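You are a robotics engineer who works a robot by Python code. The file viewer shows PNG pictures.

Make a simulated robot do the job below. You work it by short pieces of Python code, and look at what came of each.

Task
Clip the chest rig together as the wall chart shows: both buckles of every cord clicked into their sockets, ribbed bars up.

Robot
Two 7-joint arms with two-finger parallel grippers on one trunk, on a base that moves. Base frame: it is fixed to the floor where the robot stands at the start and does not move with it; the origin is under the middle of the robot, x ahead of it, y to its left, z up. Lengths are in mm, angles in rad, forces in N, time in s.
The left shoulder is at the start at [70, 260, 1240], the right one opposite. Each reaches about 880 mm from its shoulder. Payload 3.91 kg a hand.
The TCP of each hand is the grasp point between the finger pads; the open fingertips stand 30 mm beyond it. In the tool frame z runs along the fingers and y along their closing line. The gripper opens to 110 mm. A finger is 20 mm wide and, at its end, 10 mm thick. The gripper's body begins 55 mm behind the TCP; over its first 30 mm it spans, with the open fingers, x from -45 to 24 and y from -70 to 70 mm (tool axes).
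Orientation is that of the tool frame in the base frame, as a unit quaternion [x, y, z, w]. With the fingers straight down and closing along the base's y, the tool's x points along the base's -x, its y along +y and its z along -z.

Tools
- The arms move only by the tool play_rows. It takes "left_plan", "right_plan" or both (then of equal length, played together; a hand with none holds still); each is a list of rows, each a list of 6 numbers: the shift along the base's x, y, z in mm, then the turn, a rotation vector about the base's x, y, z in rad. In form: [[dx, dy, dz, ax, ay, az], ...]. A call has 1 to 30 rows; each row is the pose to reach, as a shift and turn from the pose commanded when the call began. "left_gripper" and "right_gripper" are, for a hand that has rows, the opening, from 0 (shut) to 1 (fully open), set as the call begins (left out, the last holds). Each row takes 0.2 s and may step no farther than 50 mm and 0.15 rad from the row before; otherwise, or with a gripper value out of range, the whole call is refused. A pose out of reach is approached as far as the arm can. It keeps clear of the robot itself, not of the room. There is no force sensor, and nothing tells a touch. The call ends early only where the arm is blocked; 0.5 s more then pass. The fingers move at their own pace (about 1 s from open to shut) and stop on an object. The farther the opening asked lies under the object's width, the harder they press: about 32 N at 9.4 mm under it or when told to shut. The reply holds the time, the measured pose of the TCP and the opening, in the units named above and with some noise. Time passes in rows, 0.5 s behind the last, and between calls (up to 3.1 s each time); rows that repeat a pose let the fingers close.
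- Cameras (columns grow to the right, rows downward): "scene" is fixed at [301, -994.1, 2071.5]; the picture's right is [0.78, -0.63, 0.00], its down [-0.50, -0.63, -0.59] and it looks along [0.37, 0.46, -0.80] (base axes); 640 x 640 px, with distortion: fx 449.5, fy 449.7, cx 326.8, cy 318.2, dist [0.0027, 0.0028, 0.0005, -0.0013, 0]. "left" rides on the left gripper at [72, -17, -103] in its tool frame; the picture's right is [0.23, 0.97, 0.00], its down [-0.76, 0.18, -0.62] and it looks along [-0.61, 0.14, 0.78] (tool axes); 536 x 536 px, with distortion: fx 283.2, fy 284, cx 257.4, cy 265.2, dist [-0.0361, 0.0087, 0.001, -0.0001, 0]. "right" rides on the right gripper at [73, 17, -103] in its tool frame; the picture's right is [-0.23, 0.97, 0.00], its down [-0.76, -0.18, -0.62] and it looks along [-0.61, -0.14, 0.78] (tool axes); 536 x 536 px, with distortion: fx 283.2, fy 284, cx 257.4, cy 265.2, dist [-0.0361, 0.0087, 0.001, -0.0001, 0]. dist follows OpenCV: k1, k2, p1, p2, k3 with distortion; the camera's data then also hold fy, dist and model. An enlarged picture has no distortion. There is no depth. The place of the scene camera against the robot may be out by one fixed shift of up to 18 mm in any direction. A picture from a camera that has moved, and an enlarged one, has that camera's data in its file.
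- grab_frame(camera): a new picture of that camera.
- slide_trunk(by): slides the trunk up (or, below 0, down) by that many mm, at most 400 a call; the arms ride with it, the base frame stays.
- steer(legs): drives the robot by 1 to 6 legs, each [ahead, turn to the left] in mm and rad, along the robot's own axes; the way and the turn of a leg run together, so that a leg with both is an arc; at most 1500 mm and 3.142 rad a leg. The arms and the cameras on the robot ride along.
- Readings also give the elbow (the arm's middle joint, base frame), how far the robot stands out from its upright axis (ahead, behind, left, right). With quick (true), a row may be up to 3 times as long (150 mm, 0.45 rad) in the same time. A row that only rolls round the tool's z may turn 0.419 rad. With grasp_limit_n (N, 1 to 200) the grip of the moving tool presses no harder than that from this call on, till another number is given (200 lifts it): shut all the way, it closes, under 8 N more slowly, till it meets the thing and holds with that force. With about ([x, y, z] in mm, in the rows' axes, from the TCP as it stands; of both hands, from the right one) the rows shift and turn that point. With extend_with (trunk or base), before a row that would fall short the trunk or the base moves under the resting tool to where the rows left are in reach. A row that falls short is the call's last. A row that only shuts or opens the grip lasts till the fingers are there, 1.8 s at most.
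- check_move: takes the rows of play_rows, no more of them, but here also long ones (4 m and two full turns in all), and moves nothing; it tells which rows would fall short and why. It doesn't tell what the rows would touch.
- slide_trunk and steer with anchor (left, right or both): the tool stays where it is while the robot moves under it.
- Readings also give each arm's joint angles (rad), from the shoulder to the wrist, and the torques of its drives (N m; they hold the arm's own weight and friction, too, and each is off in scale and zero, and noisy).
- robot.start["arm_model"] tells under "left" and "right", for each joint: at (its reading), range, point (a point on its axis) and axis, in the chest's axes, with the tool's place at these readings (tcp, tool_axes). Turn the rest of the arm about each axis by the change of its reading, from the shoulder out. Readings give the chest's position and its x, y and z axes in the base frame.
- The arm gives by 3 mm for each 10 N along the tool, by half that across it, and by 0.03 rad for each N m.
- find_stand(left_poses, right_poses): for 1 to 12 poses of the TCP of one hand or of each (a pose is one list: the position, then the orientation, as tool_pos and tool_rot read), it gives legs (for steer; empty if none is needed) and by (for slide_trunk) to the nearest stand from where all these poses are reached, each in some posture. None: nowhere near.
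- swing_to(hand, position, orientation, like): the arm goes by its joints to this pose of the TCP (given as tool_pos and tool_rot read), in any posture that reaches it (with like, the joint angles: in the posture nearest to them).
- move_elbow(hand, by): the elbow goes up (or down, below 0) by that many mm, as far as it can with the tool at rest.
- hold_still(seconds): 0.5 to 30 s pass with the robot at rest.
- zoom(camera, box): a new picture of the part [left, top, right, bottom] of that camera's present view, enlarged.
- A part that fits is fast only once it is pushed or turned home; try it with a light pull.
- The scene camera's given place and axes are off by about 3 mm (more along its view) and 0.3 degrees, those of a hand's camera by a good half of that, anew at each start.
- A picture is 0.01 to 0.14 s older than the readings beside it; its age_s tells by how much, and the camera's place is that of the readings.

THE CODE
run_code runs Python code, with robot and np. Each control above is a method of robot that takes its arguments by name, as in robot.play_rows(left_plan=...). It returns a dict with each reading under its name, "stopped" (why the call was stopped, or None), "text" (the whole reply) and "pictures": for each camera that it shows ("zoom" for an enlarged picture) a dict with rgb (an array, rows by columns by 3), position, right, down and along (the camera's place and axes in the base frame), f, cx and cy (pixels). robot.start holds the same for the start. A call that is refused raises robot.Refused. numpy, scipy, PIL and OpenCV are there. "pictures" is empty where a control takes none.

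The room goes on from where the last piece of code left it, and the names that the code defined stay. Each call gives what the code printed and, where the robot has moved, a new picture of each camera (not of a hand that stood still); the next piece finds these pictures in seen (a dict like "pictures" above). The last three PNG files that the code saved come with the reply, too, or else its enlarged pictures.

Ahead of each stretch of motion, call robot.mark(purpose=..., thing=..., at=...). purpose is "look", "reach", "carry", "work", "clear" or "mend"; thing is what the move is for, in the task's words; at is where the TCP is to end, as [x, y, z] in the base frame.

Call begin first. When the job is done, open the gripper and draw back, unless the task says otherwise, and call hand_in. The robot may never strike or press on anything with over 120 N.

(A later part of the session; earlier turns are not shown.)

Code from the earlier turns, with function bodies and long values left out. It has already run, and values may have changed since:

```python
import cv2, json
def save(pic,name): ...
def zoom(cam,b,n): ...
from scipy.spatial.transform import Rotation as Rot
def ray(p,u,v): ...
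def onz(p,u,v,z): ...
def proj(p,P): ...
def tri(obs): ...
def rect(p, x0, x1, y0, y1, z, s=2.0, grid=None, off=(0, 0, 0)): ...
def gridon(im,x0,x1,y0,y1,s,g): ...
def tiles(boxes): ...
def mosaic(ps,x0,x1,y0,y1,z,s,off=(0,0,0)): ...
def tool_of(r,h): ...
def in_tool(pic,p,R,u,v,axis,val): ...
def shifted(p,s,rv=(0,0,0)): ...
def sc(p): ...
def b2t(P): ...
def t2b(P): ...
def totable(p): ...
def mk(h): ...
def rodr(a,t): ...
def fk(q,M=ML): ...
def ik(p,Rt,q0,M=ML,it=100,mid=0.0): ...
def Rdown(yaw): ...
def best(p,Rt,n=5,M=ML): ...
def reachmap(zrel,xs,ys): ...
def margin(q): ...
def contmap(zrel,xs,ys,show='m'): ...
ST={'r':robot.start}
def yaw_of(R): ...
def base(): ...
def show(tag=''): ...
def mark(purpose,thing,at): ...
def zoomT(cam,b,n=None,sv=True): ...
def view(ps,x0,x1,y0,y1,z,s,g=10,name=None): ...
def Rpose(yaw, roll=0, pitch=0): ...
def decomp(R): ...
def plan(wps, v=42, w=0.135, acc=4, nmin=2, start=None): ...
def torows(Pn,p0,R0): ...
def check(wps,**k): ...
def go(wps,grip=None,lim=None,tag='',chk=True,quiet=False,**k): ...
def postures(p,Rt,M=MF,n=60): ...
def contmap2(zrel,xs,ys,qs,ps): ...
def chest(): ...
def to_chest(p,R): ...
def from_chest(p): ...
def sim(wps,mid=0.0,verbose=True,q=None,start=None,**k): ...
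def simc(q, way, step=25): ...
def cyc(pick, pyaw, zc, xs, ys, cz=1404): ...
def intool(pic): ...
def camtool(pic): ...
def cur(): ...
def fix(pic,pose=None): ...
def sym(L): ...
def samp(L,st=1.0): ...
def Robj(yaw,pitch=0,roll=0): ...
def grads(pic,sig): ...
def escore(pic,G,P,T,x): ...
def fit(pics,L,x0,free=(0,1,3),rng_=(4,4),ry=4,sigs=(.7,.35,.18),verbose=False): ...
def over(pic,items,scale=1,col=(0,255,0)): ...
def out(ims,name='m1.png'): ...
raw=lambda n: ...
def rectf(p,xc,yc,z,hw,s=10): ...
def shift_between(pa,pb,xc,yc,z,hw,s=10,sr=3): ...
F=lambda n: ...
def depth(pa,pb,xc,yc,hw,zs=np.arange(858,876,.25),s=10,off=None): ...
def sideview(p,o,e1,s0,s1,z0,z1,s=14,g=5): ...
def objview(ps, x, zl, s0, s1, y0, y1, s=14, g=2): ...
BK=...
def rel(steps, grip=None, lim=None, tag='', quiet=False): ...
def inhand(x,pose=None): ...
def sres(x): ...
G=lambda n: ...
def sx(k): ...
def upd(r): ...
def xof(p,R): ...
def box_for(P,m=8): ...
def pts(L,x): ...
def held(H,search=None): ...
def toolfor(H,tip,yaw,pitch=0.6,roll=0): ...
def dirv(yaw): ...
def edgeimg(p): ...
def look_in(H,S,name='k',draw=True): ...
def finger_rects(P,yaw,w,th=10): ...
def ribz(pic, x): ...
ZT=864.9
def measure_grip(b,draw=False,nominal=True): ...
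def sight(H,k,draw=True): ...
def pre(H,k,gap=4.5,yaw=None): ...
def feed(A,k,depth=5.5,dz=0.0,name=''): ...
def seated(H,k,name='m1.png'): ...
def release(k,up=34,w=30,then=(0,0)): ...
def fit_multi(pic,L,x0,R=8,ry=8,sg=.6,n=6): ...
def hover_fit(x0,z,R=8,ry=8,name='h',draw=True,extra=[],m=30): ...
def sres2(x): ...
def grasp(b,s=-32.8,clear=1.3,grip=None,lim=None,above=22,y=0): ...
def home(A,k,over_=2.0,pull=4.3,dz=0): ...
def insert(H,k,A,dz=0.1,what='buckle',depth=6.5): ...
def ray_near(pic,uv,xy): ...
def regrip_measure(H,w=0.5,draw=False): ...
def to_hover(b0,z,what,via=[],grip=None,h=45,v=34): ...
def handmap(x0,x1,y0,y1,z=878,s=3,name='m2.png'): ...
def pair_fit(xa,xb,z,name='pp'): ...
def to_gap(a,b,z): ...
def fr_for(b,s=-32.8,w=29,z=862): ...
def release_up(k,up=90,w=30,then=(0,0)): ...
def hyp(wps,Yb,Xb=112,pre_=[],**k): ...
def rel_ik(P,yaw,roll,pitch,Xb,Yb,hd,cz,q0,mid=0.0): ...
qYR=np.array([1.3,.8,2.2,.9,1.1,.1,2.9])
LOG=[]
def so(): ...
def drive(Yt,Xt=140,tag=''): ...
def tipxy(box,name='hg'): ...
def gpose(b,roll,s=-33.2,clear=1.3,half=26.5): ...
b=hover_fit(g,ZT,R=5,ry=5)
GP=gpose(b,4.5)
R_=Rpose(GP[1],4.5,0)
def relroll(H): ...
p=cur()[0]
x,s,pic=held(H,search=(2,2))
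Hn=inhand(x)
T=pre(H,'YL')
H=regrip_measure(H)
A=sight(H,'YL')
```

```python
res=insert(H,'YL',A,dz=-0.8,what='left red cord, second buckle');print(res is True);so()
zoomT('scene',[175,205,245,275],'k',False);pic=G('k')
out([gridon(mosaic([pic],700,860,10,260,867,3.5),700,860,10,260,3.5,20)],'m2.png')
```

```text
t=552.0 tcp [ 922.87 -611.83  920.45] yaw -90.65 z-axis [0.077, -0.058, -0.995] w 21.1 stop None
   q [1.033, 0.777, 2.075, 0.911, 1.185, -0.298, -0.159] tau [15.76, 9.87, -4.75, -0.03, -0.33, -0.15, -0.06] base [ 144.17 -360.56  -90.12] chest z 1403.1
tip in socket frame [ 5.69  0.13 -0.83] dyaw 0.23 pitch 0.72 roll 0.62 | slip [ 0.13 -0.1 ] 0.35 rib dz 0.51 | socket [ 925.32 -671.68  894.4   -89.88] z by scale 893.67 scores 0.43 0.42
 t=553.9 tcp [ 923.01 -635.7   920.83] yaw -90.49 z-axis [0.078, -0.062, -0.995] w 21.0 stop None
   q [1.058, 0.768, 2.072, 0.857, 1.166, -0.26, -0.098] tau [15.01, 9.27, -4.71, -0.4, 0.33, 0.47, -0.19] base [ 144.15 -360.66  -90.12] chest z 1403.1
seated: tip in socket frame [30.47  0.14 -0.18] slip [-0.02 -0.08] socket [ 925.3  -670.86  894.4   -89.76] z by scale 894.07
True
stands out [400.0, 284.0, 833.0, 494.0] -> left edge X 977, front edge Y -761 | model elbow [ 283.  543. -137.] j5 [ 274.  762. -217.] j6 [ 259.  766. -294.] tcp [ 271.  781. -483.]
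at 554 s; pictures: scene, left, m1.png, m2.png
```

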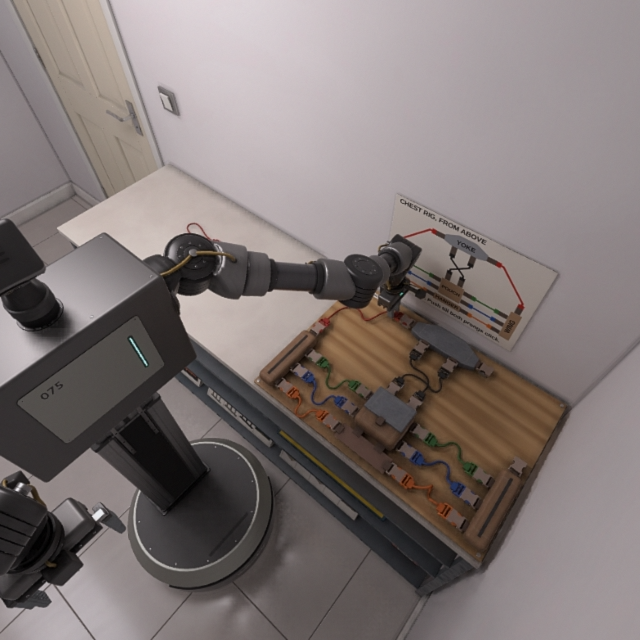

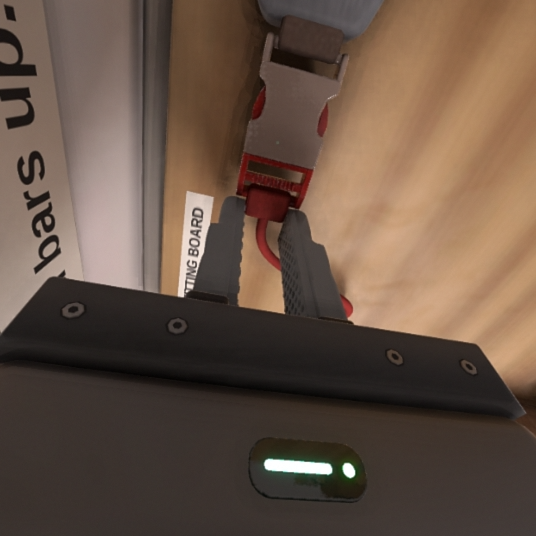

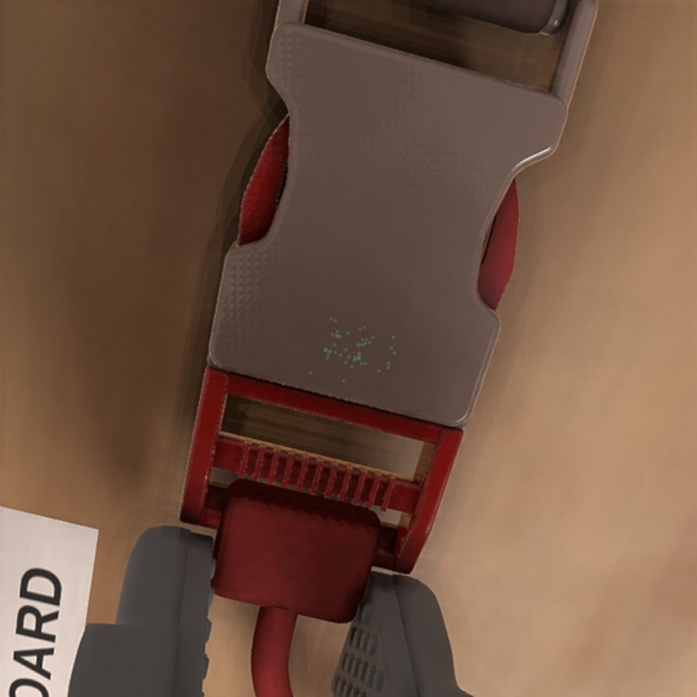

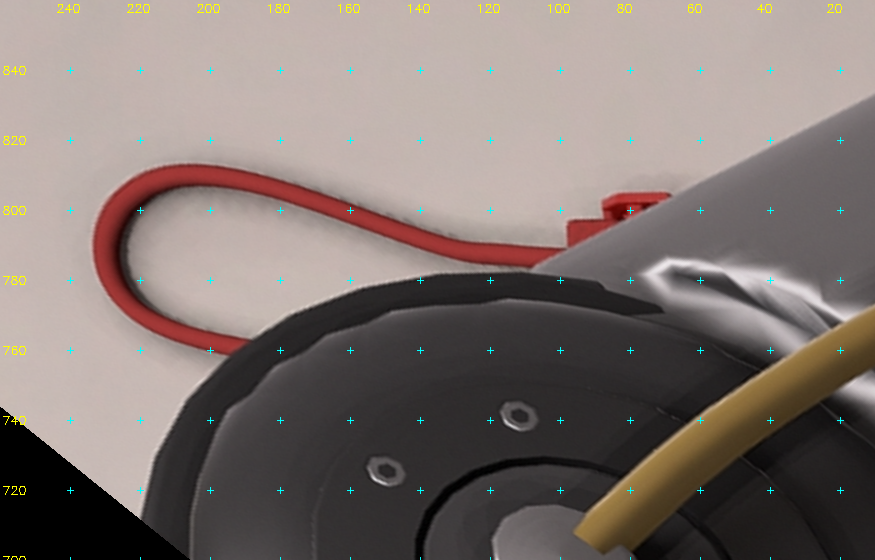

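```python
def tcp_for(k,yaw,roll,pitch,depth):
    S=sx(k);R=Rpose(yaw,roll,pitch);return S[:3]+dirv(yaw)*(depth-30.4-33.2)-R[:,2]*28.5
def nullscan(P,yaw,roll,pitch,Xb,Yb,cz,q0):
    q,e,W=rel_ik(P,yaw,roll,pitch,Xb,Yb,-90,cz,q0);return q,e,W
for Yb in(-700,-720,-745):
  for cz in(1402,1340,1290):
    for rl,pt in((-4.5,3.3),(-4.5,-3),(-6,-6)):
        o=[nullscan(tcp_for('YR',90,rl,pt,d),90,rl,pt,146,Yb,cz,qYR) for d in(30.4,-7)]
        print(Yb,cz,rl,pt,o[1][0].round(2),'err %.0f %.0f'%(o[0][1],o[1][1]),'elbow',o[1][2][3].round(),o[0][2][3].round())
qR=np.array([1.31,.43,2.15,1.0,1.1,.03,-1.5])
print('RWT')
for Yb in(-680,-700,-720,-745):
  for cz in(1402,1340,1290):
        o=[nullscan(tcp_for('RWT',-180,5,3.3,d),-180,5,3.3,146,Yb,cz,qR) for d in(30.4,-7)]
        print(Yb,cz,o[1][0].round(2),'err %.0f %.0f'%(o[0][1],o[1][1]),'elbow',o[1][2][3].round(),o[0][2][3].round(),'j5',o[0][2][4].round())
for q,s in LOG: 
    x,R,Pj,Ax=fk(q);print(s,'elbow',Pj[3].round(),'j5',Pj[4].round(),'tcp',x.round())
```

```text
-700 1402 -4.5 3.3 [1.23 0.84 2.54 0.61 0.84 0.44 2.97] err 0 2 elbow [ 700. -986. 1298.] [ 695. -993. 1300.]
-700 1402 -4.5 -3 [1.24 0.83 2.45 0.7  0.9  0.24 2.97] err 0 0 elbow [ 699. -989. 1301.] [ 694. -994. 1297.]
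-700 1402 -6 -6 [1.25 0.79 2.37 0.79 0.92 0.09 2.97] err 0 0 elbow [  691. -1000.  1302.] [  689. -1001.  1299.]
-700 1340 -4.5 3.3 [1.43 0.78 2.25 0.82 0.97 0.35 2.97] err 0 0 elbow [  689. -1017.  1285.] [  683. -1022.  1277.]
-700 1340 -4.5 -3 [1.41 0.76 2.16 0.89 1.05 0.13 2.97] err 0 0 elbow [  686. -1019.  1281.] [  686. -1019.  1281.]
-700 1340 -6 -6 [1.41 0.74 2.14 0.97 1.04 0.03 2.93] err 0 0 elbow [  680. -1026.  1283.] [  683. -1023.  1282.]
-700 1290 -4.5 3.3 [1.54 0.73 2.07 0.92 1.08 0.31 2.97] err 0 0 elbow [  680. -1032.  1267.] [  677. -1035.  1261.]
-700 1290 -4.5 -3 [1.53 0.73 2.03 1.   1.12 0.14 2.93] err 0 0 elbow [  679. -1032.  1267.] [  681. -1030.  1266.]
-700 1290 -6 -6 [1.54 0.71 2.02 1.08 1.11 0.05 2.88] err 0 0 elbow [  674. -1038.  1268.] [  678. -1034.  1267.]
-720 1402 -4.5 3.3 [1.24 0.83 2.45 0.69 0.88 0.35 2.97] err 0 0 elbow [  698. -1010.  1300.] [  693. -1015.  1296.]
-720 1402 -4.5 -3 [1.23 0.81 2.36 0.77 0.95 0.14 2.97] err 0 0 elbow [  696. -1012.  1300.] [  695. -1013.  1298.]
-720 1402 -6 -6 [1.23 0.78 2.3  0.85 0.96 0.   2.96] err 0 0 elbow [  689. -1021.  1299.] [  691. -1019.  1299.]
-720 1340 -4.5 3.3 [1.4  0.76 2.16 0.88 1.03 0.25 2.97] err 0 0 elbow [  685. -1040.  1281.] [  683. -1042.  1276.]
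-720 1340 -4.5 -3 [1.4  0.76 2.13 0.95 1.07 0.08 2.93] err 0 0 elbow [  686. -1040.  1281.] [  688. -1037.  1280.]
-720 1340 -6 -6 [ 1.41  0.74  2.12  1.03  1.05 -0.01  2.88] err 0 0 elbow [  681. -1045.  1283.] [  686. -1040.  1281.]
-720 1290 -4.5 3.3 [1.51 0.72 2.   0.98 1.13 0.22 2.95] err 0 0 elbow [  677. -1054.  1262.] [  677. -1054.  1260.]
-720 1290 -4.5 -3 [1.53 0.73 2.   1.06 1.14 0.09 2.87] err 0 0 elbow [  680. -1052.  1266.] [  684. -1048.  1264.]
-720 1290 -6 -6 [1.53 0.72 2.   1.14 1.13 0.01 2.83] err 0 0 elbow [  676. -1056.  1268.] [  681. -1050.  1265.]
-745 1402 -4.5 3.3 [1.23 0.81 2.34 0.77 0.95 0.23 2.97] err 0 0 elbow [  694. -1039.  1299.] [  691. -1040.  1294.]
-745 1402 -4.5 -3 [1.22 0.8  2.29 0.84 1.   0.04 2.95] err 0 0 elbow [  694. -1039.  1298.] [  696. -1036.  1297.]
-745 1402 -6 -6 [ 1.23  0.78  2.28  0.93  0.98 -0.05  2.9 ] err 0 0 elbow [  690. -1045.  1299.] [  694. -1039.  1297.]
-745 1340 -4.5 3.3 [1.38 0.75 2.1  0.96 1.08 0.15 2.94] err 0 0 elbow [  683. -1067.  1276.] [  684. -1064.  1274.]
-745 1340 -4.5 -3 [1.4  0.76 2.11 1.03 1.09 0.03 2.86] err 0 0 elbow [  687. -1063.  1281.] [  691. -1057.  1278.]
-745 1340 -6 -6 [ 1.4   0.75  2.1   1.1   1.08 -0.06  2.82] err 0 0 elbow [  684. -1067.  1282.] [  690. -1059.  1278.]
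-745 1290 -4.5 3.3 [1.51 0.72 1.97 1.06 1.14 0.16 2.88] err 0 0 elbow [  677. -1079.  1261.] [  680. -1076.  1257.]
-745 1290 -4.5 -3 [1.52 0.74 1.98 1.13 1.16 0.05 2.81] err 0 0 elbow [  682. -1074.  1265.] [  688. -1068.  1262.]
-745 1290 -6 -6 [ 1.53  0.73  1.97  1.2   1.15 -0.03  2.76] err 0 0 elbow [  679. -1077.  1266.] [  687. -1069.  1263.]
RWT
-680 1402 [ 1.22  0.65  2.35  0.46  1.08  0.25 -1.3 ] err 0 0 elbow [  654. -1012.  1283.] [  602. -1059.  1301.] j5 [  790. -1141.  1188.]
-680 1340 [ 1.42  0.56  2.16  0.77  1.16  0.16 -1.42] err 0 0 elbow [  629. -1050.  1278.] [  586. -1080.  1287.] j5 [  789. -1142.  1188.]
-680 1290 [ 1.54  0.52  2.06  0.91  1.22  0.17 -1.48] err 0 0 elbow [  619. -1063.  1266.] [  577. -1088.  1273.] j5 [  789. -1140.  1188.]
-700 1402 [ 1.26  0.6   2.25  0.66  1.09  0.12 -1.39] err 0 0 elbow [  638. -1050.  1293.] [  594. -1084.  1304.] j5 [  789. -1146.  1189.]
-700 1340 [ 1.43  0.53  2.11  0.9   1.17  0.1  -1.5 ] err 0 0 elbow [  621. -1077.  1281.] [  581. -1103.  1287.] j5 [  789. -1146.  1189.]
-700 1290 [ 1.54  0.5   2.02  1.01  1.24  0.11 -1.55] err 0 0 elbow [  612. -1088.  1268.] [  573. -1111.  1273.] j5 [  789. -1144.  1189.]
-720 1402 [ 1.28  0.57  2.21  0.8   1.1   0.05 -1.47] err 0 0 elbow [  630. -1078.  1298.] [  589. -1108.  1304.] j5 [  789. -1150.  1189.]
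-720 1340 [ 1.43  0.51  2.08  1.    1.19  0.04 -1.57] err 0 0 elbow [  616. -1101.  1282.] [  578. -1124.  1287.] j5 [  789. -1149.  1189.]
-720 1290 [ 1.54  0.49  1.99  1.11  1.26  0.07 -1.62] err 0 0 elbow [  608. -1111.  1268.] [  570. -1132.  1272.] j5 [  789. -1146.  1189.]
-745 1402 [ 1.29  0.54  2.17  0.93  1.12 -0.02 -1.56] err 0 0 elbow [  623. -1109.  1299.] [  586. -1134.  1303.] j5 [  789. -1155.  1189.]
-745 1340 [ 1.43  0.5   2.05  1.11  1.21 -0.01 -1.65] err 0 0 elbow [  612. -1128.  1282.] [  576. -1150.  1285.] j5 [  790. -1153.  1189.]
-745 1290 [ 1.53  0.48  1.96  1.21  1.28  0.02 -1.7 ] err 0 0 elbow [  605. -1137.  1267.] [  570. -1157.  1270.] j5 [  789. -1150.  1189.]
[481.0, 284.0, 597.0, 494.0] elbow [408. 405. -96.] j5 [ 263.  536. -224.] tcp [ 222.  519. -484.]
[468.0, 284.0, 644.0, 494.0] elbow [390. 462. -25.] j5 [ 219.  582. -131.] tcp [ 193.  568. -395.]
[397.0, 284.0, 733.0, 494.0] elbow [ -7. 630. -32.] j5 [-166.  669. -200.] tcp [-165.  675. -468.]
[398.0, 284.0, 786.0, 494.0] elbow [-32. 619. -69.] j5 [-157.  707. -246.] tcp [-155.  730. -511.]
[492.0, 284.0, 721.0, 495.0] elbow [ 360.  480. -108.] j5 [ 425.  677. -217.] tcp [ 436.  661. -484.]
[491.0, 284.0, 683.0, 496.0] elbow [ 387.  442. -101.] j5 [ 432.  641. -216.] tcp [ 436.  627. -483.]
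[400.0, 284.0, 831.0, 494.0] elbow [ 278.  544. -143.] j5 [ 244.  763. -219.] tcp [ 236.  779. -483.]
[400.0, 284.0, 833.0, 494.0] elbow [ 283.  543. -137.] j5 [ 274.  762. -217.] tcp [ 271.  781. -483.]
at 554 s; pictures: none, as the robot has not moved
```

```python
def gpose(b,roll,pitch=0,s=-33.3,clear=1.3,half=26.5):
    yaw=b[3]+360*round((ST['yaw']-b[3])/360);R=Rpose(yaw,roll,pitch)
    c=b[:3]+Robj(b[3])@[s,0,0]
    ztip=b[2]-4.6+clear+0.8*(half*abs(np.sin(np.radians(roll)))+10*abs(np.sin(np.radians(pitch))))
    t=(c[2]-ztip)/(-R[2,2]);P=c+R[:,2]*(t-30)
    return P,yaw,roll,pitch
print('z axis at pitch -4, yaw 90:',Rpose(90,0,-4)[:,2],' roll -5:',Rpose(90,-5,0)[:,2])
g=np.array([746,73,ZT,-97,-2.5,0.])
release_up('YL',up=85,then=(-70,50))
GP=gpose(g,-5,-4);R_=Rpose(*GP[1:])
mark('reach','right red cord, first buckle',GP[0])
drive(-55,Xt=145)
zoomT('scene',[180,215,240,275],'k',False);pic=G('k')
out([pic['rgb']],'m2.png')
```

```text
z axis at pitch -4, yaw 90: [-0.   -0.07 -1.  ]  roll -5: [ 0.09 -0.   -1.  ]
[[-305.55911474143, 0.0020519469166366596]]
 t=562.2 tcp [ 852.25 -348.12 1005.93] yaw -90.71 z-axis [0.078, -0.06, -0.995] w 29.8 stop stopped in leg 1: the robot was blocked (the scanner: something stands in the base's way); the commanded pose is now the measured one
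   q [1.414, 0.668, 1.995, 1.595, 1.223, -0.227, -0.691] tau [18.31, 2.86, -6.85, -0.78, -0.14, 0.02, 0.05] base [ 147.31 -119.31  -90.69] chest z 1404.3
clock: 562.2
left_tool_pos: [904.5, -174.0, 1005.6]
left_tool_rot: [0.769, -0.637, 0.048, -0.011]
left_grip_width: 29.8
left_joint angles: [1.414, 0.668, 1.995, 1.595, 1.223, -0.227, -0.691]
left_joint torques: [18.31, 2.86, -6.85, -0.78, -0.14, 0.02, 0.05]
left_elbow: [736.8, -330.4, 1352.5]
right_tool_pos: [50.2, -455.9, 1355.8]
right_tool_rot: [0.639, 0.769, 0.0, 0.002]
right_grip_width: 110.1
right_joint angles: [2.297, 0.553, -1.569, 2.414, -1.321, 0.688, -2.759]
right_joint torques: [14.2, -2.1, 6.47, -3.87, -0.06, 0.01, 0.05]
right_elbow: [-199.5, -483.4, 1629.7]
trunk travel left (down, up): [-915.0, 25.0]
robot x, y, heading: [167.8, -88.2, -1.386]
stands out: [419.0, 284.0, 761.0, 494.0]
chest position: [167.5, -87.1, 1404.3]
chest axes: [[0.1831, -0.9831, -0.0002], [0.9831, 0.1831, -0.0001], [0.0001, -0.0002, 1.0]]
stopped in leg 1: the robot was blocked (the scanner: something stands in the base's way); the commanded pose is now the measured one
at 562 s; pictures: scene, right, left, m2.png
```

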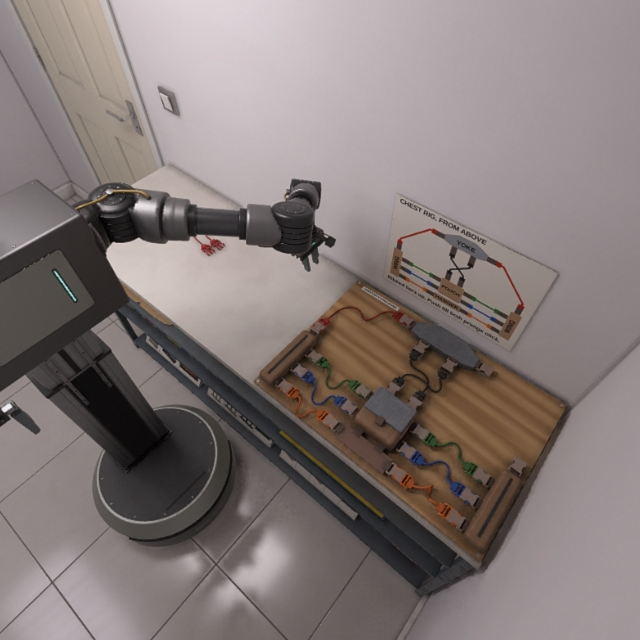

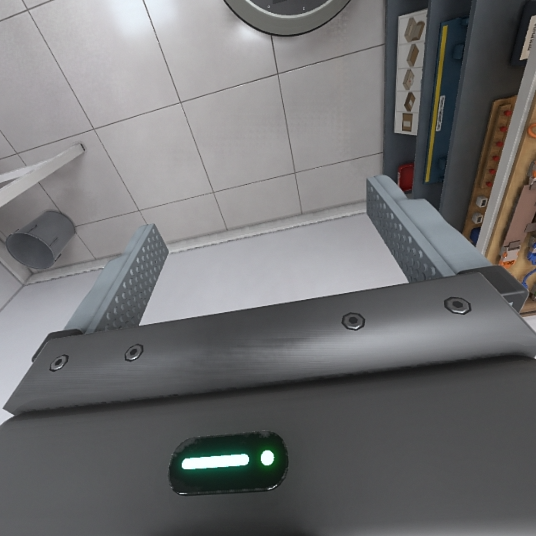

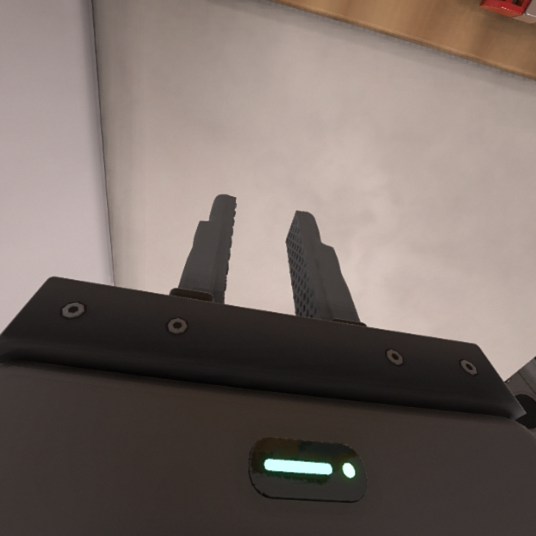

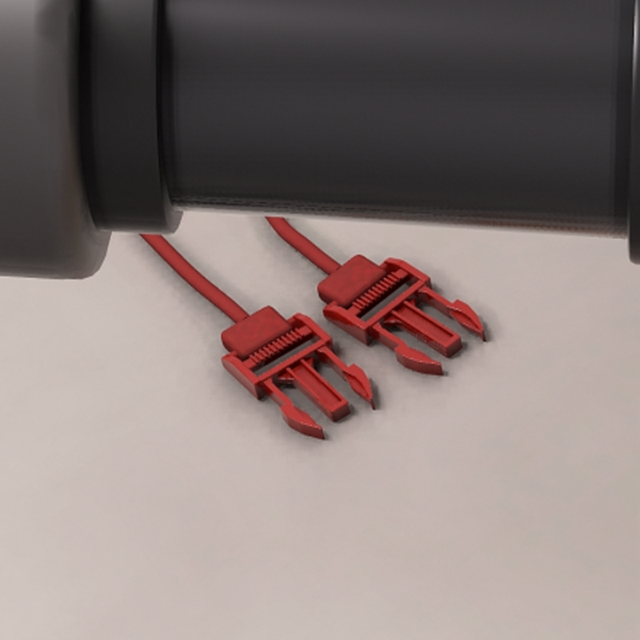

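```python
zoomT('scene',[100,270,320,490],'side')
g,s=fit_multi(pic,BK,g,5,8);print(g,s)
GP=gpose(g,-5,-4);R_=Rpose(*GP[1:]);print(GP)
reach=[([790,-60,985],-94,0,0),(GP[0]-R_[:,2]*42,)+GP[1:],GP]
lift=[(GP[0]+[0,-3,12],)+GP[1:],([756,62,1000],-95,-4,-3),([765,-15,1115],-85,-2,-2),([765,-135,1232],-62,0,0),([738,-342,1300],-25,0,0)]
sim(reach+lift,verbose=3,v=28);print(check(reach+lift,v=28))
```

```text
[744.86  71.68 864.9  -96.62  -2.5    0.  ] 0.5666552825215392
(array([750.99, 102.46, 893.82]), np.float64(-96.6212572781678), -5, -4)
1 [ 851. -342. 1006.  -91.] [ 1.41  0.67  1.99  1.61  1.23 -0.23 -0.71] 0
4 [ 838. -283. 1005.  -91.] [ 1.37  0.75  2.01  1.71  1.29 -0.28 -0.91] 0
7 [ 821. -202. 1000.  -92.] [ 1.27  0.89  2.09  1.79  1.35 -0.3  -1.16] 0
10 [ 804. -122.  992.  -93.] [ 1.14  1.06  2.24  1.8   1.35 -0.29 -1.37] 0
13 [786. -41. 983. -94.] [ 0.95  1.26  2.52  1.75  1.24 -0.23 -1.54] 0
16 [770.  39. 968. -96.] [ 1.33  1.63  2.54  1.68  0.8  -0.01 -1.79] 0
19 [753. 100. 925. -97.] [ 1.57  1.88  2.52  1.51  0.52  0.1  -1.95] 0
22 [752.  87. 943. -96.] [ 1.49  1.82  2.53  1.58  0.6   0.07 -1.92] 0
25 [ 757.   53. 1018.  -94.] [ 1.16  1.56  2.44  1.76  1.05 -0.03 -1.79] 0
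28 [ 764.    7. 1087.  -88.] [ 1.25  1.37  2.    1.9   1.44 -0.06 -1.67] 0
31 [ 765.  -45. 1151.  -80.] [ 1.9   1.24  1.33  2.07  1.44  0.08 -1.56] 0
34 [ 765. -103. 1210.  -68.] [ 2.07  1.03  1.11  2.18  1.44  0.22 -1.32] 0
37 [ 763. -175. 1252.  -55.] [ 2.07  0.8   1.09  2.23  1.44  0.33 -0.93] 0
40 [ 754. -251. 1282.  -41.] [ 2.06  0.56  1.13  2.23  1.44  0.42 -0.47] 0
43 [ 741. -323. 1298.  -28.] [ 2.05  0.37  1.21  2.19  1.44  0.46 -0.01] 0
45 [ 738. -342. 1300.  -25.] [2.05 0.33 1.24 2.17 1.44 0.46 0.12] 0
(45, 'every row is in reach')
at 562 s; pictures: scene, side.png
```

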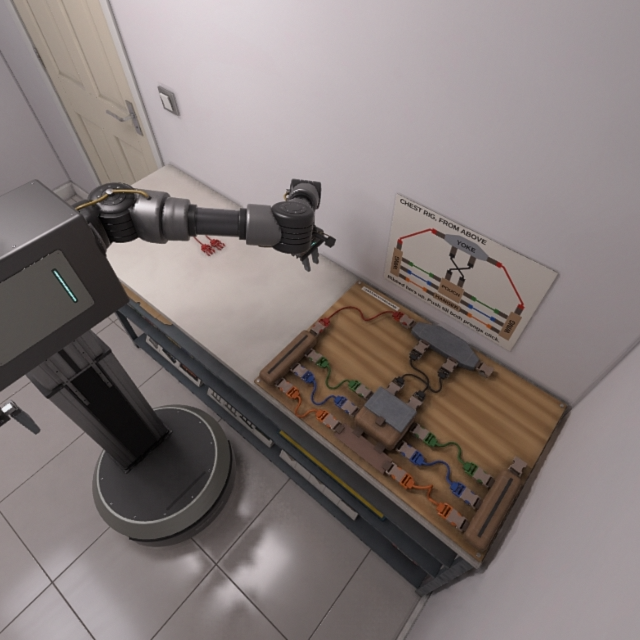

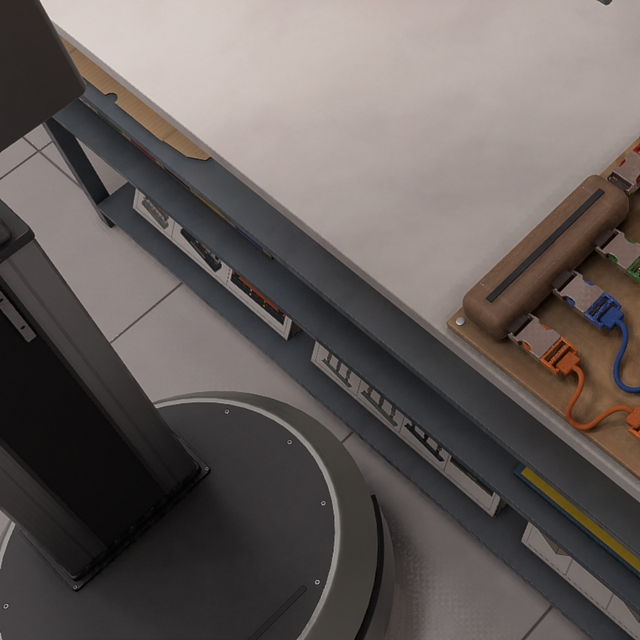

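```python
mark('reach','right red cord, first buckle',GP[0])
go(reach[:2],v=38,grip=28);so()
b=hover_fit(g,ZT,R=4,ry=4);GP=gpose(b,-5,-4);print(GP)
fr=fix(robot.grab_frame(camera='left')['pictures']['left'],cur())
x0,x1,y0,y1,s=700,830,30,160,5
m=gridon(mosaic([fr],x0,x1,y0,y1,867,s),x0,x1,y0,y1,s,20);Pc=b[:3]+Robj(b[3])@[-33.3,0,0]
for sg in(1,-1):
    c=np.array([(Pc+Robj(b[3])@[u,sg*v,0])[:2] for u,v in[(-10,14.5),(10,14.5),(10,26.5),(-10,26.5)]])
    cv2.polylines(m,[np.c_[(y1-c[:,1])*s,(x1-c[:,0])*s].astype(np.int32)],True,(0,255,0),1)
out([m],'m2.png')
```

```text
t=565.9 tcp [752.42  98.79 936.22] yaw -96.42 z-axis [-0.08, 0.078, -0.994] w 27.8 stop None
   q [1.712, 1.805, 2.229, 1.525, 0.684, 0.063, -1.869] tau [-14.64, -1.34, -5.29, -2.01, -0.35, 0.34, -0.04] base [ 147.21 -119.3   -90.69] chest z 1402.5
stands out [398.0, 284.0, 687.0, 494.0] -> left edge X 834, front edge Y -517 | model elbow [-38. 622. -34.] j5 [-203.  621. -200.] j6 [-210.  619. -278.] tcp [-225.  604. -466.]
buckle [745.86  72.5  864.9  -96.13  -2.5    0.  ] 0.58 | free [745.85  72.23 865.77 -95.78  -1.44  -2.71] 0.59 rib dz -0.47
(array([751.72, 103.33, 893.82]), np.float64(-96.13242493632873), -5, -4)
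at 566 s; pictures: scene, left, m1.png, m2.png
```

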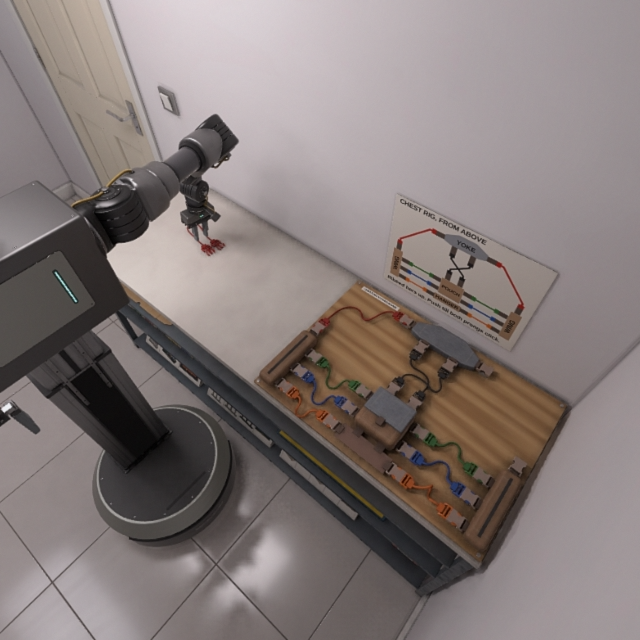

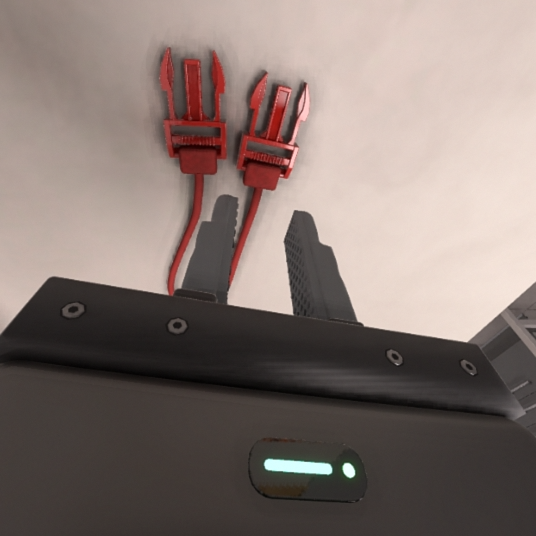

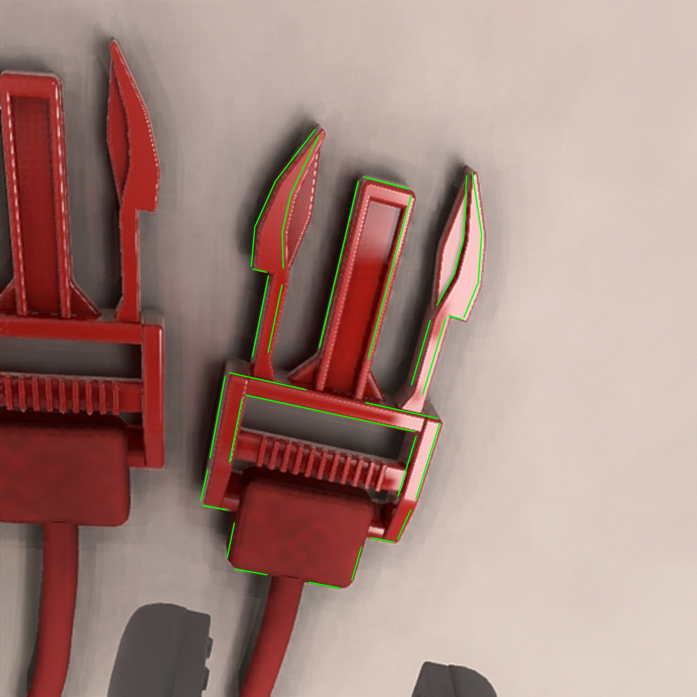

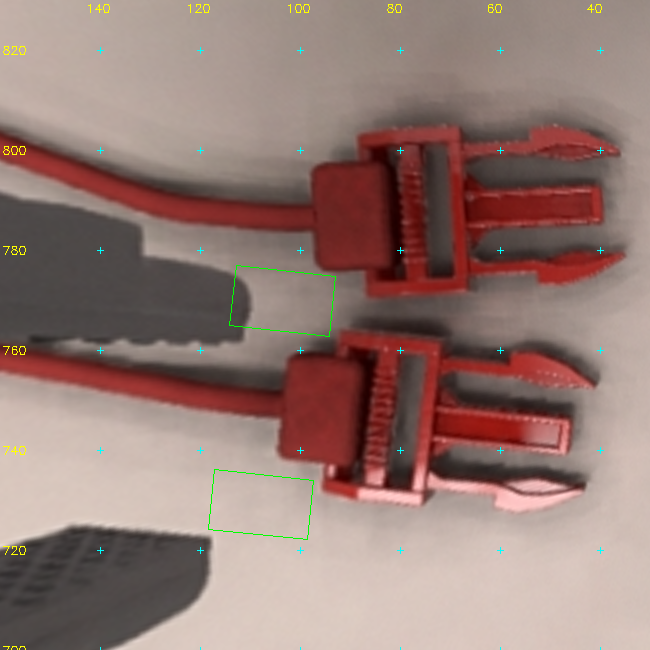

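```python
R_=Rpose(*GP[1:]);G0=GP[0]+[-1.3,0,0]
go([(G0-R_[:,2]*20,)+GP[1:],(G0,)+GP[1:]],v=18,quiet=True);rel([[0,0,0]],grip=0,tag='gripped')
H=measure_grip(b,draw=True,nominal=True);print(relroll(H))
T=pre(H,'YR');print(T)
```

```text
gripped t=568.1 tcp [752.11 102.93 893.45] yaw -96.46 z-axis [-0.08, 0.08, -0.994] w 20.7 stop None
   q [1.852, 1.895, 2.231, 1.417, 0.548, 0.096, -1.894] tau [-16.25, -3.6, -4.14, -2.17, -0.35, 0.21, 0.03] base [ 147.21 -119.3   -90.69] chest z 1402.5
grip [33.68 -0.32 24.38] pose [746.69  71.45 866.83 -95.9   -1.58  -2.1 ] free fit [866.46 -96.14  -0.76  -4.19] 0.57
[ 0.34 -2.49  2.95]
(array([  924.34, -1058.48,   919.31]), np.float64(89.6776898876258), np.float64(-2.961973182836339), np.float64(-1.669637792057222))
at 568 s; pictures: scene, left, m1.png
```

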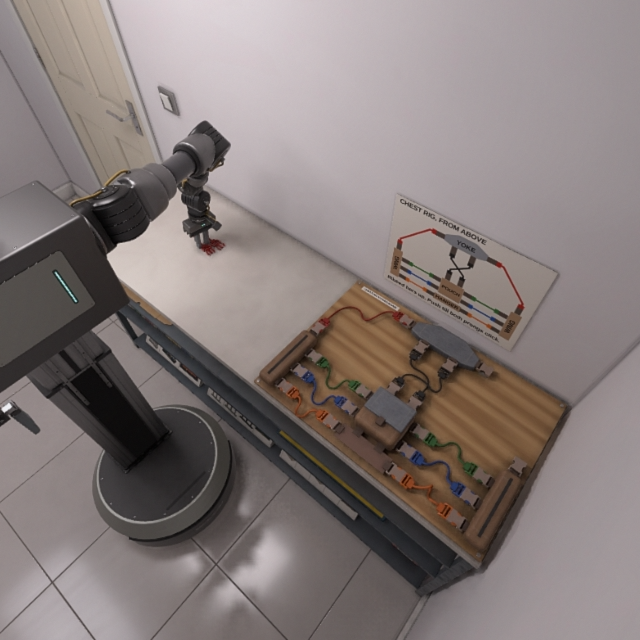

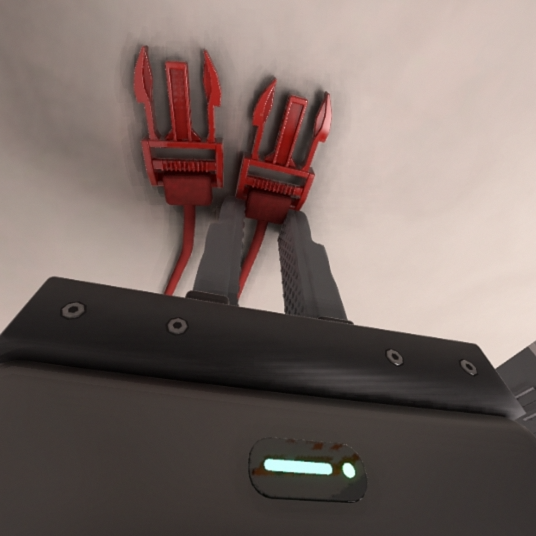

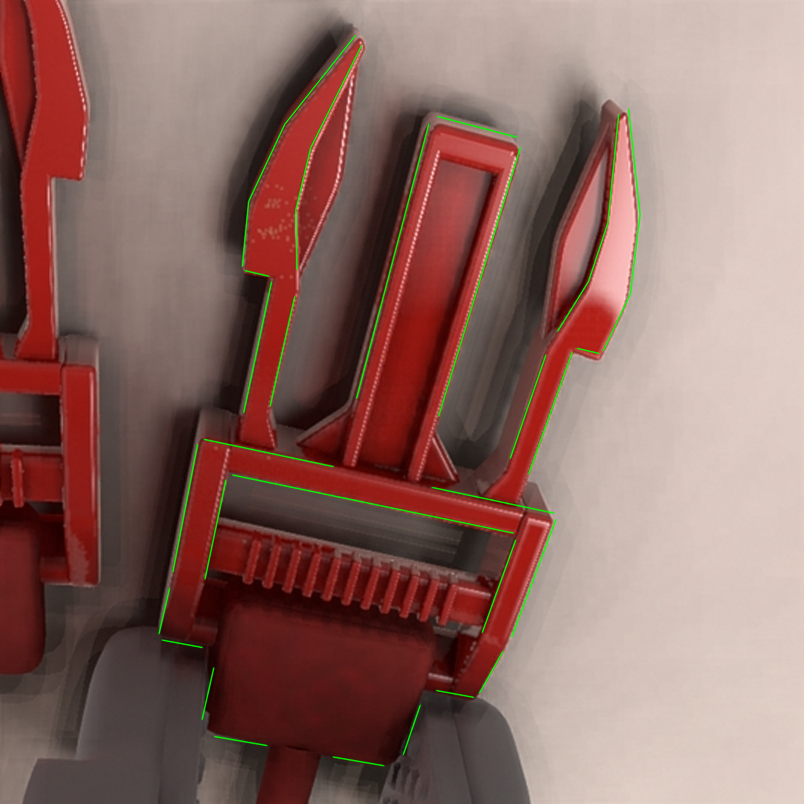

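```python
mark('carry','right red cord, first buckle to the right end socket of the yoke',T[0])
p=cur()[0]
lift=[(p+[0,-3,12],)+GP[1:],([756,62,1000],-95,-4,-3),([765,-15,1115],-85,-2,-2),([765,-135,1232],-62,0,0),([745,-342,1302],-25,0,0)]
go(lift,v=26);so()
x,s,pic=held(H,search=(2,2));Hn=inhand(x);print('in hand now',Hn[0],relroll(Hn),'was',H[0],relroll(H),'%.2f'%s,'rib',ribz(pic,x))
out([over(pic,[(BK,x)],1.4)],'m1.png')
zoomT('scene',[225,190,345,310],'hang')
```

```text
t=574.2 tcp [ 744.33 -339.46 1301.03] yaw -24.99 z-axis [0.004, -0.002, -1.0] w 20.7 stop None
   q [2.196, 0.309, 1.354, 2.152, 1.218, 0.48, 0.105] tau [17.2, -5.32, -5.66, -4.14, -0.16, 0.0, -0.03] base [ 147.11 -119.28  -90.69] chest z 1405.0
stands out [434.0, 284.0, 699.0, 495.0] -> left edge X 846, front edge Y -553 | model elbow [351. 404. 211.] j5 [195. 569. 155.] j6 [213. 601.  86.] tcp [ 214.  602. -104.]
in hand now [33.03  0.35 26.23] [-1.   -1.48  1.44] was [33.68 -0.32 24.38] [ 0.34 -2.49  2.95] 0.75 rib (np.float64(1.9134999999999875), np.float64(0.6826202890574836))
at 578 s; pictures: scene, left, m1.png, hang.png
```

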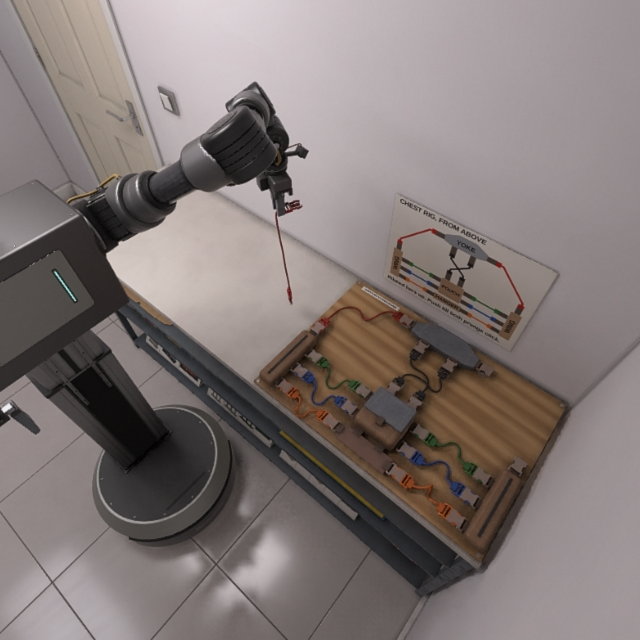

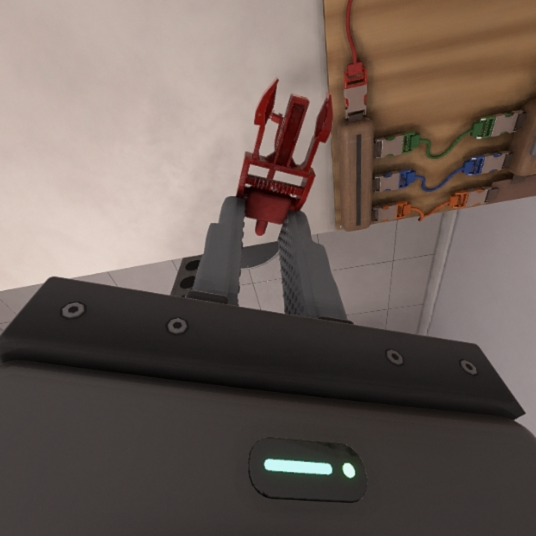

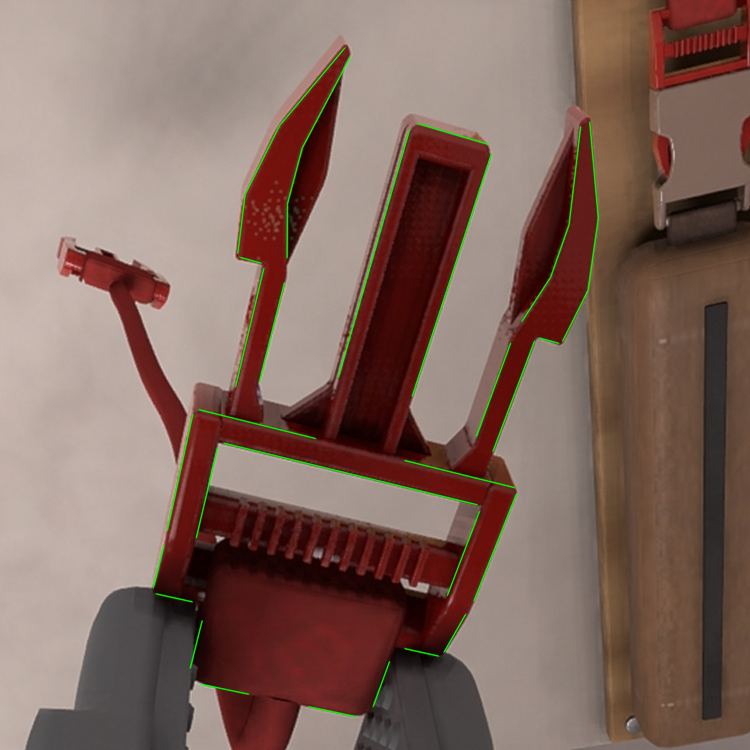

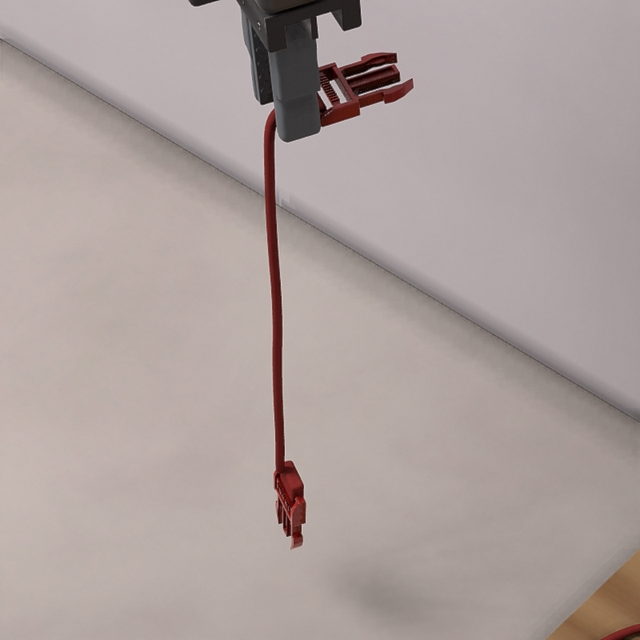

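```python
H=regrip_measure(Hn,w=0.5);T=pre(H,'YR');print(T,relroll(H))
for Yb in(-700,-715,-730):
  for cz in(1404,1350,1300):
        o=[nullscan(T[0]+[0,d,0],T[1],T[2],T[3],140,Yb,cz,qYR) for d in(37,0)]
        print(Yb,cz,o[1][0].round(2),'err %.0f %.0f'%(o[0][1],o[1][1]),'elbow',o[1][2][3].round(),o[0][2][3].round())
LD=[([790,-975,1243],-24),([850,-1030,1165],-5),([890,-1085,1070],35),([915,-1085,985],70,-1,0),(T[0]+[-2,-6,12],T[1]-3,T[2],T[3]),T,(T[0]+[0,37,0],)+T[1:]]
for dz in(0,60,100):
    print('trunk lower by',dz)
    W=hyp([(np.array(w[0],float)+[0,0,dz*min(1,i/3)],)+tuple(w[1:]) for i,w in enumerate(LD)],-715,140,v=29)
    if dz==0: q=sim(W,verbose=2,v=29);print('elbow x',[round(fk(k)[2][3][0]) for k in q])
```

```text
grip [33.17  0.27 25.67] was [33.03  0.35 26.23] | free fit z,yaw,pitch,roll [1275.07  -25.94    1.65    1.75] expected [1274.95  -25.99    1.73    1.45] rib [0.62 0.19] 0.77
(array([  925.11, -1058.41,   920.01]), np.float64(91.06538890307576), np.float64(-1.580483876483117), np.float64(-0.6645638841968723)) [-0.96 -1.44  1.59]
-700 1404 [1.22 0.87 2.54 0.63 0.9  0.36 2.97] err 0 16 elbow [ 702. -976. 1301.] [ 711. -959. 1295.]
-700 1350 [1.37 0.88 2.4  0.7  0.97 0.39 2.97] err 0 0 elbow [ 706. -985. 1284.] [ 701. -991. 1280.]
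-700 1300 [1.52 0.83 2.18 0.82 1.08 0.33 2.97] err 0 0 elbow [  697. -1004.  1270.] [  694. -1007.  1265.]
-715 1404 [1.2  0.89 2.54 0.62 0.92 0.34 2.97] err 0 9 elbow [ 706. -984. 1298.] [ 709. -976. 1296.]
-715 1350 [1.37 0.87 2.33 0.74 1.02 0.31 2.97] err 0 0 elbow [  704. -1003.  1283.] [  700. -1006.  1279.]
-715 1300 [1.5  0.82 2.11 0.86 1.13 0.25 2.97] err 0 0 elbow [  695. -1021.  1266.] [  694. -1022.  1265.]
-730 1404 [1.17 0.91 2.54 0.61 0.94 0.33 2.97] err 0 2 elbow [ 709. -991. 1296.] [ 708. -993. 1294.]
-730 1350 [1.35 0.86 2.25 0.79 1.07 0.23 2.97] err 0 0 elbow [  702. -1020.  1281.] [  700. -1021.  1279.]
-730 1300 [1.49 0.81 2.07 0.91 1.16 0.2  2.94] err 0 0 elbow [  694. -1037.  1265.] [  695. -1036.  1264.]
trunk lower by 0
24 left hand would fall short: row 21 (row 21: joint 3, 7 at its end (1 is at the shoulder); short by 10.0 mm and 0.035 rad; another posture of the arm reaches the last pose; with extend_with the robot looks for a place from which the rows are in reach)
1 [ 748. -342. 1297.  -25.] [2.19 0.32 1.37 2.13 1.22 0.47 0.12] 0
3 [ 770. -358. 1274.  -25.] [2.15 0.37 1.45 2.04 1.21 0.42 0.2 ] 0
5 [ 803. -384. 1236.  -24.] [2.09 0.44 1.59 1.88 1.18 0.37 0.35] 0
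7 [ 835. -412. 1197.  -15.] [2.04 0.52 1.72 1.7  1.12 0.35 0.62] 0
9 [ 862. -441. 1155.   -2.] [1.99 0.61 1.88 1.51 1.03 0.38 0.96] 0
11 [ 880. -470. 1117.   14.] [1.95 0.68 2.05 1.35 0.92 0.43 1.29] 0
13 [ 892. -487. 1083.   29.] [1.89 0.75 2.21 1.21 0.81 0.49 1.58] 0
15 [ 905. -489. 1047.   45.] [1.81 0.83 2.37 1.11 0.7  0.53 1.81] 0
17 [ 916. -489. 1011.   60.] [1.7  0.9  2.54 0.99 0.6  0.56 2.04] 0
19 [ 925. -487.  970.   75.] [1.41 0.91 2.54 0.74 0.84 0.49 2.58] 0
21 [ 932. -465.  923.   90.] [1.19 0.91 2.54 0.6  0.93 0.34 2.97] 11
23 [ 932. -432.  920.   91.] [1.14 0.94 2.53 0.62 0.97 0.3  2.97] 0
24 [ 932. -426.  920.   91.] [1.15 0.93 2.51 0.65 0.97 0.27 2.95] 0
elbow x [351, 352, 354, 355, 355, 353, 350, 346, 342, 337, 332, 327, 321, 314, 306, 299, 292, 290, 282, 266, 263, 256, 250, 252]
trunk lower by 60
24 every row is in reach
trunk lower by 100
24 every row is in reach
at 585 s; pictures: scene, 951_zoom.png
```

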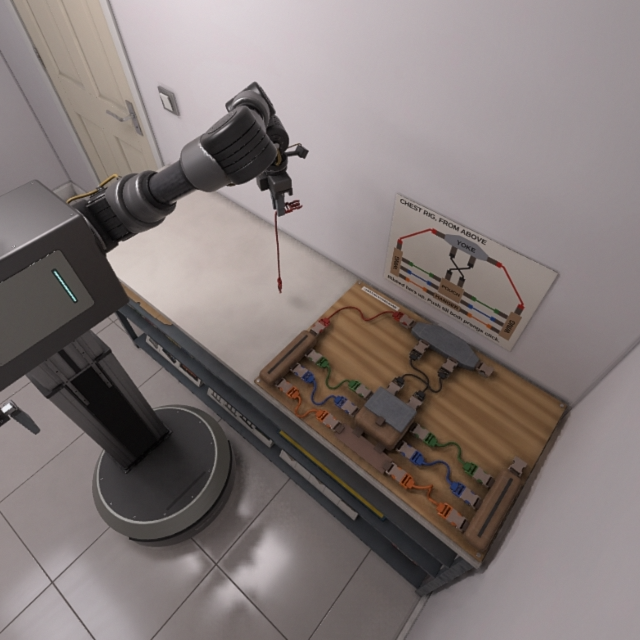

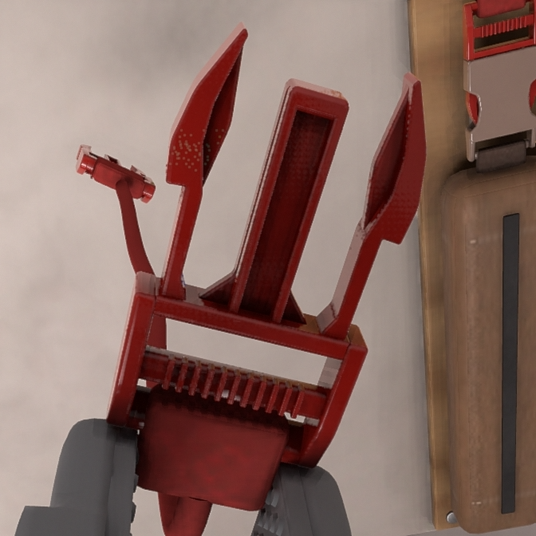

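```python
Pp=np.array([tipxy([262,272,312,322]) for i in range(21)])
for j in range(3):
    d=Pp[7*j:7*j+7];print(d.mean(0).round(),'range',np.ptp(d,axis=0).round())
zoomT('left',[225,95,295,165],'hl',False)
out([G('hg')['rgb'],F('hl')['rgb']],'m1.png')
```

```text
[ 753. -312.] range [0. 0.]
[ 753. -313.] range [0. 0.]
[ 753. -313.] range [0. 0.]
at 587 s; pictures: m1.png
```

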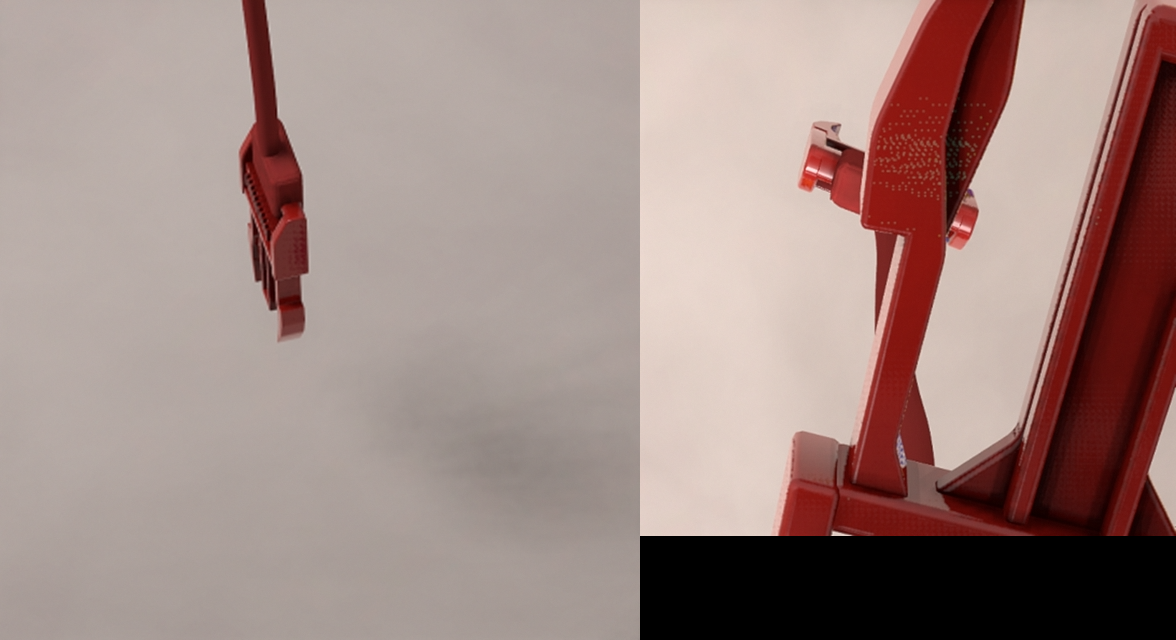

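```python
X1,e=tri([(G('hg'),291,212),(F('hl'),324,222)]);X2,e2=tri([(G('hg'),258,135),(F('hl'),176,165)]);print(X1,e,X2,e2)
d=X2-X1;print('width dir',np.degrees(np.arctan2(d[1],d[0])),'tips z',(X1[2]+X2[2])/2-52,'offset',(X1+X2)/2-cur()[0])
assert (X1[2]+X2[2])/2-52>912
drive(-712,Xt=139);so()
zoomT('scene',[370,330,530,490],'k')
```

```text
[ 727.66 -347.53  974.11] [0.7403173924219542, 0.740317392421922] [ 742.12 -322.63  971.85] [0.7798587233885194, 0.7798587233885333]
width dir 59.86223492769862 tips z 920.980618991196 offset [  -9.44    4.38 -328.05]
[[592.7242152911782, 0.01205194691663658]]
 t=590.9 tcp [ 739.14 -930.77 1300.61] yaw -24.75 z-axis [-0.0, 0.003, -1.0] w 20.7 stop None
   q [2.194, 0.309, 1.356, 2.149, 1.218, 0.487, 0.106] tau [17.2, -5.5, -5.57, -4.07, -0.22, 0.2, 0.03] base [ 139.57 -709.81  -90.46] chest z 1404.7
stands out [436.0, 284.0, 699.0, 495.0] -> left edge X 839, front edge Y -1146 | model elbow [351. 404. 211.] j5 [196. 570. 154.] j6 [214. 601.  86.] tcp [ 213.  601. -104.]
at 592 s; pictures: scene, right, left, k.png
```

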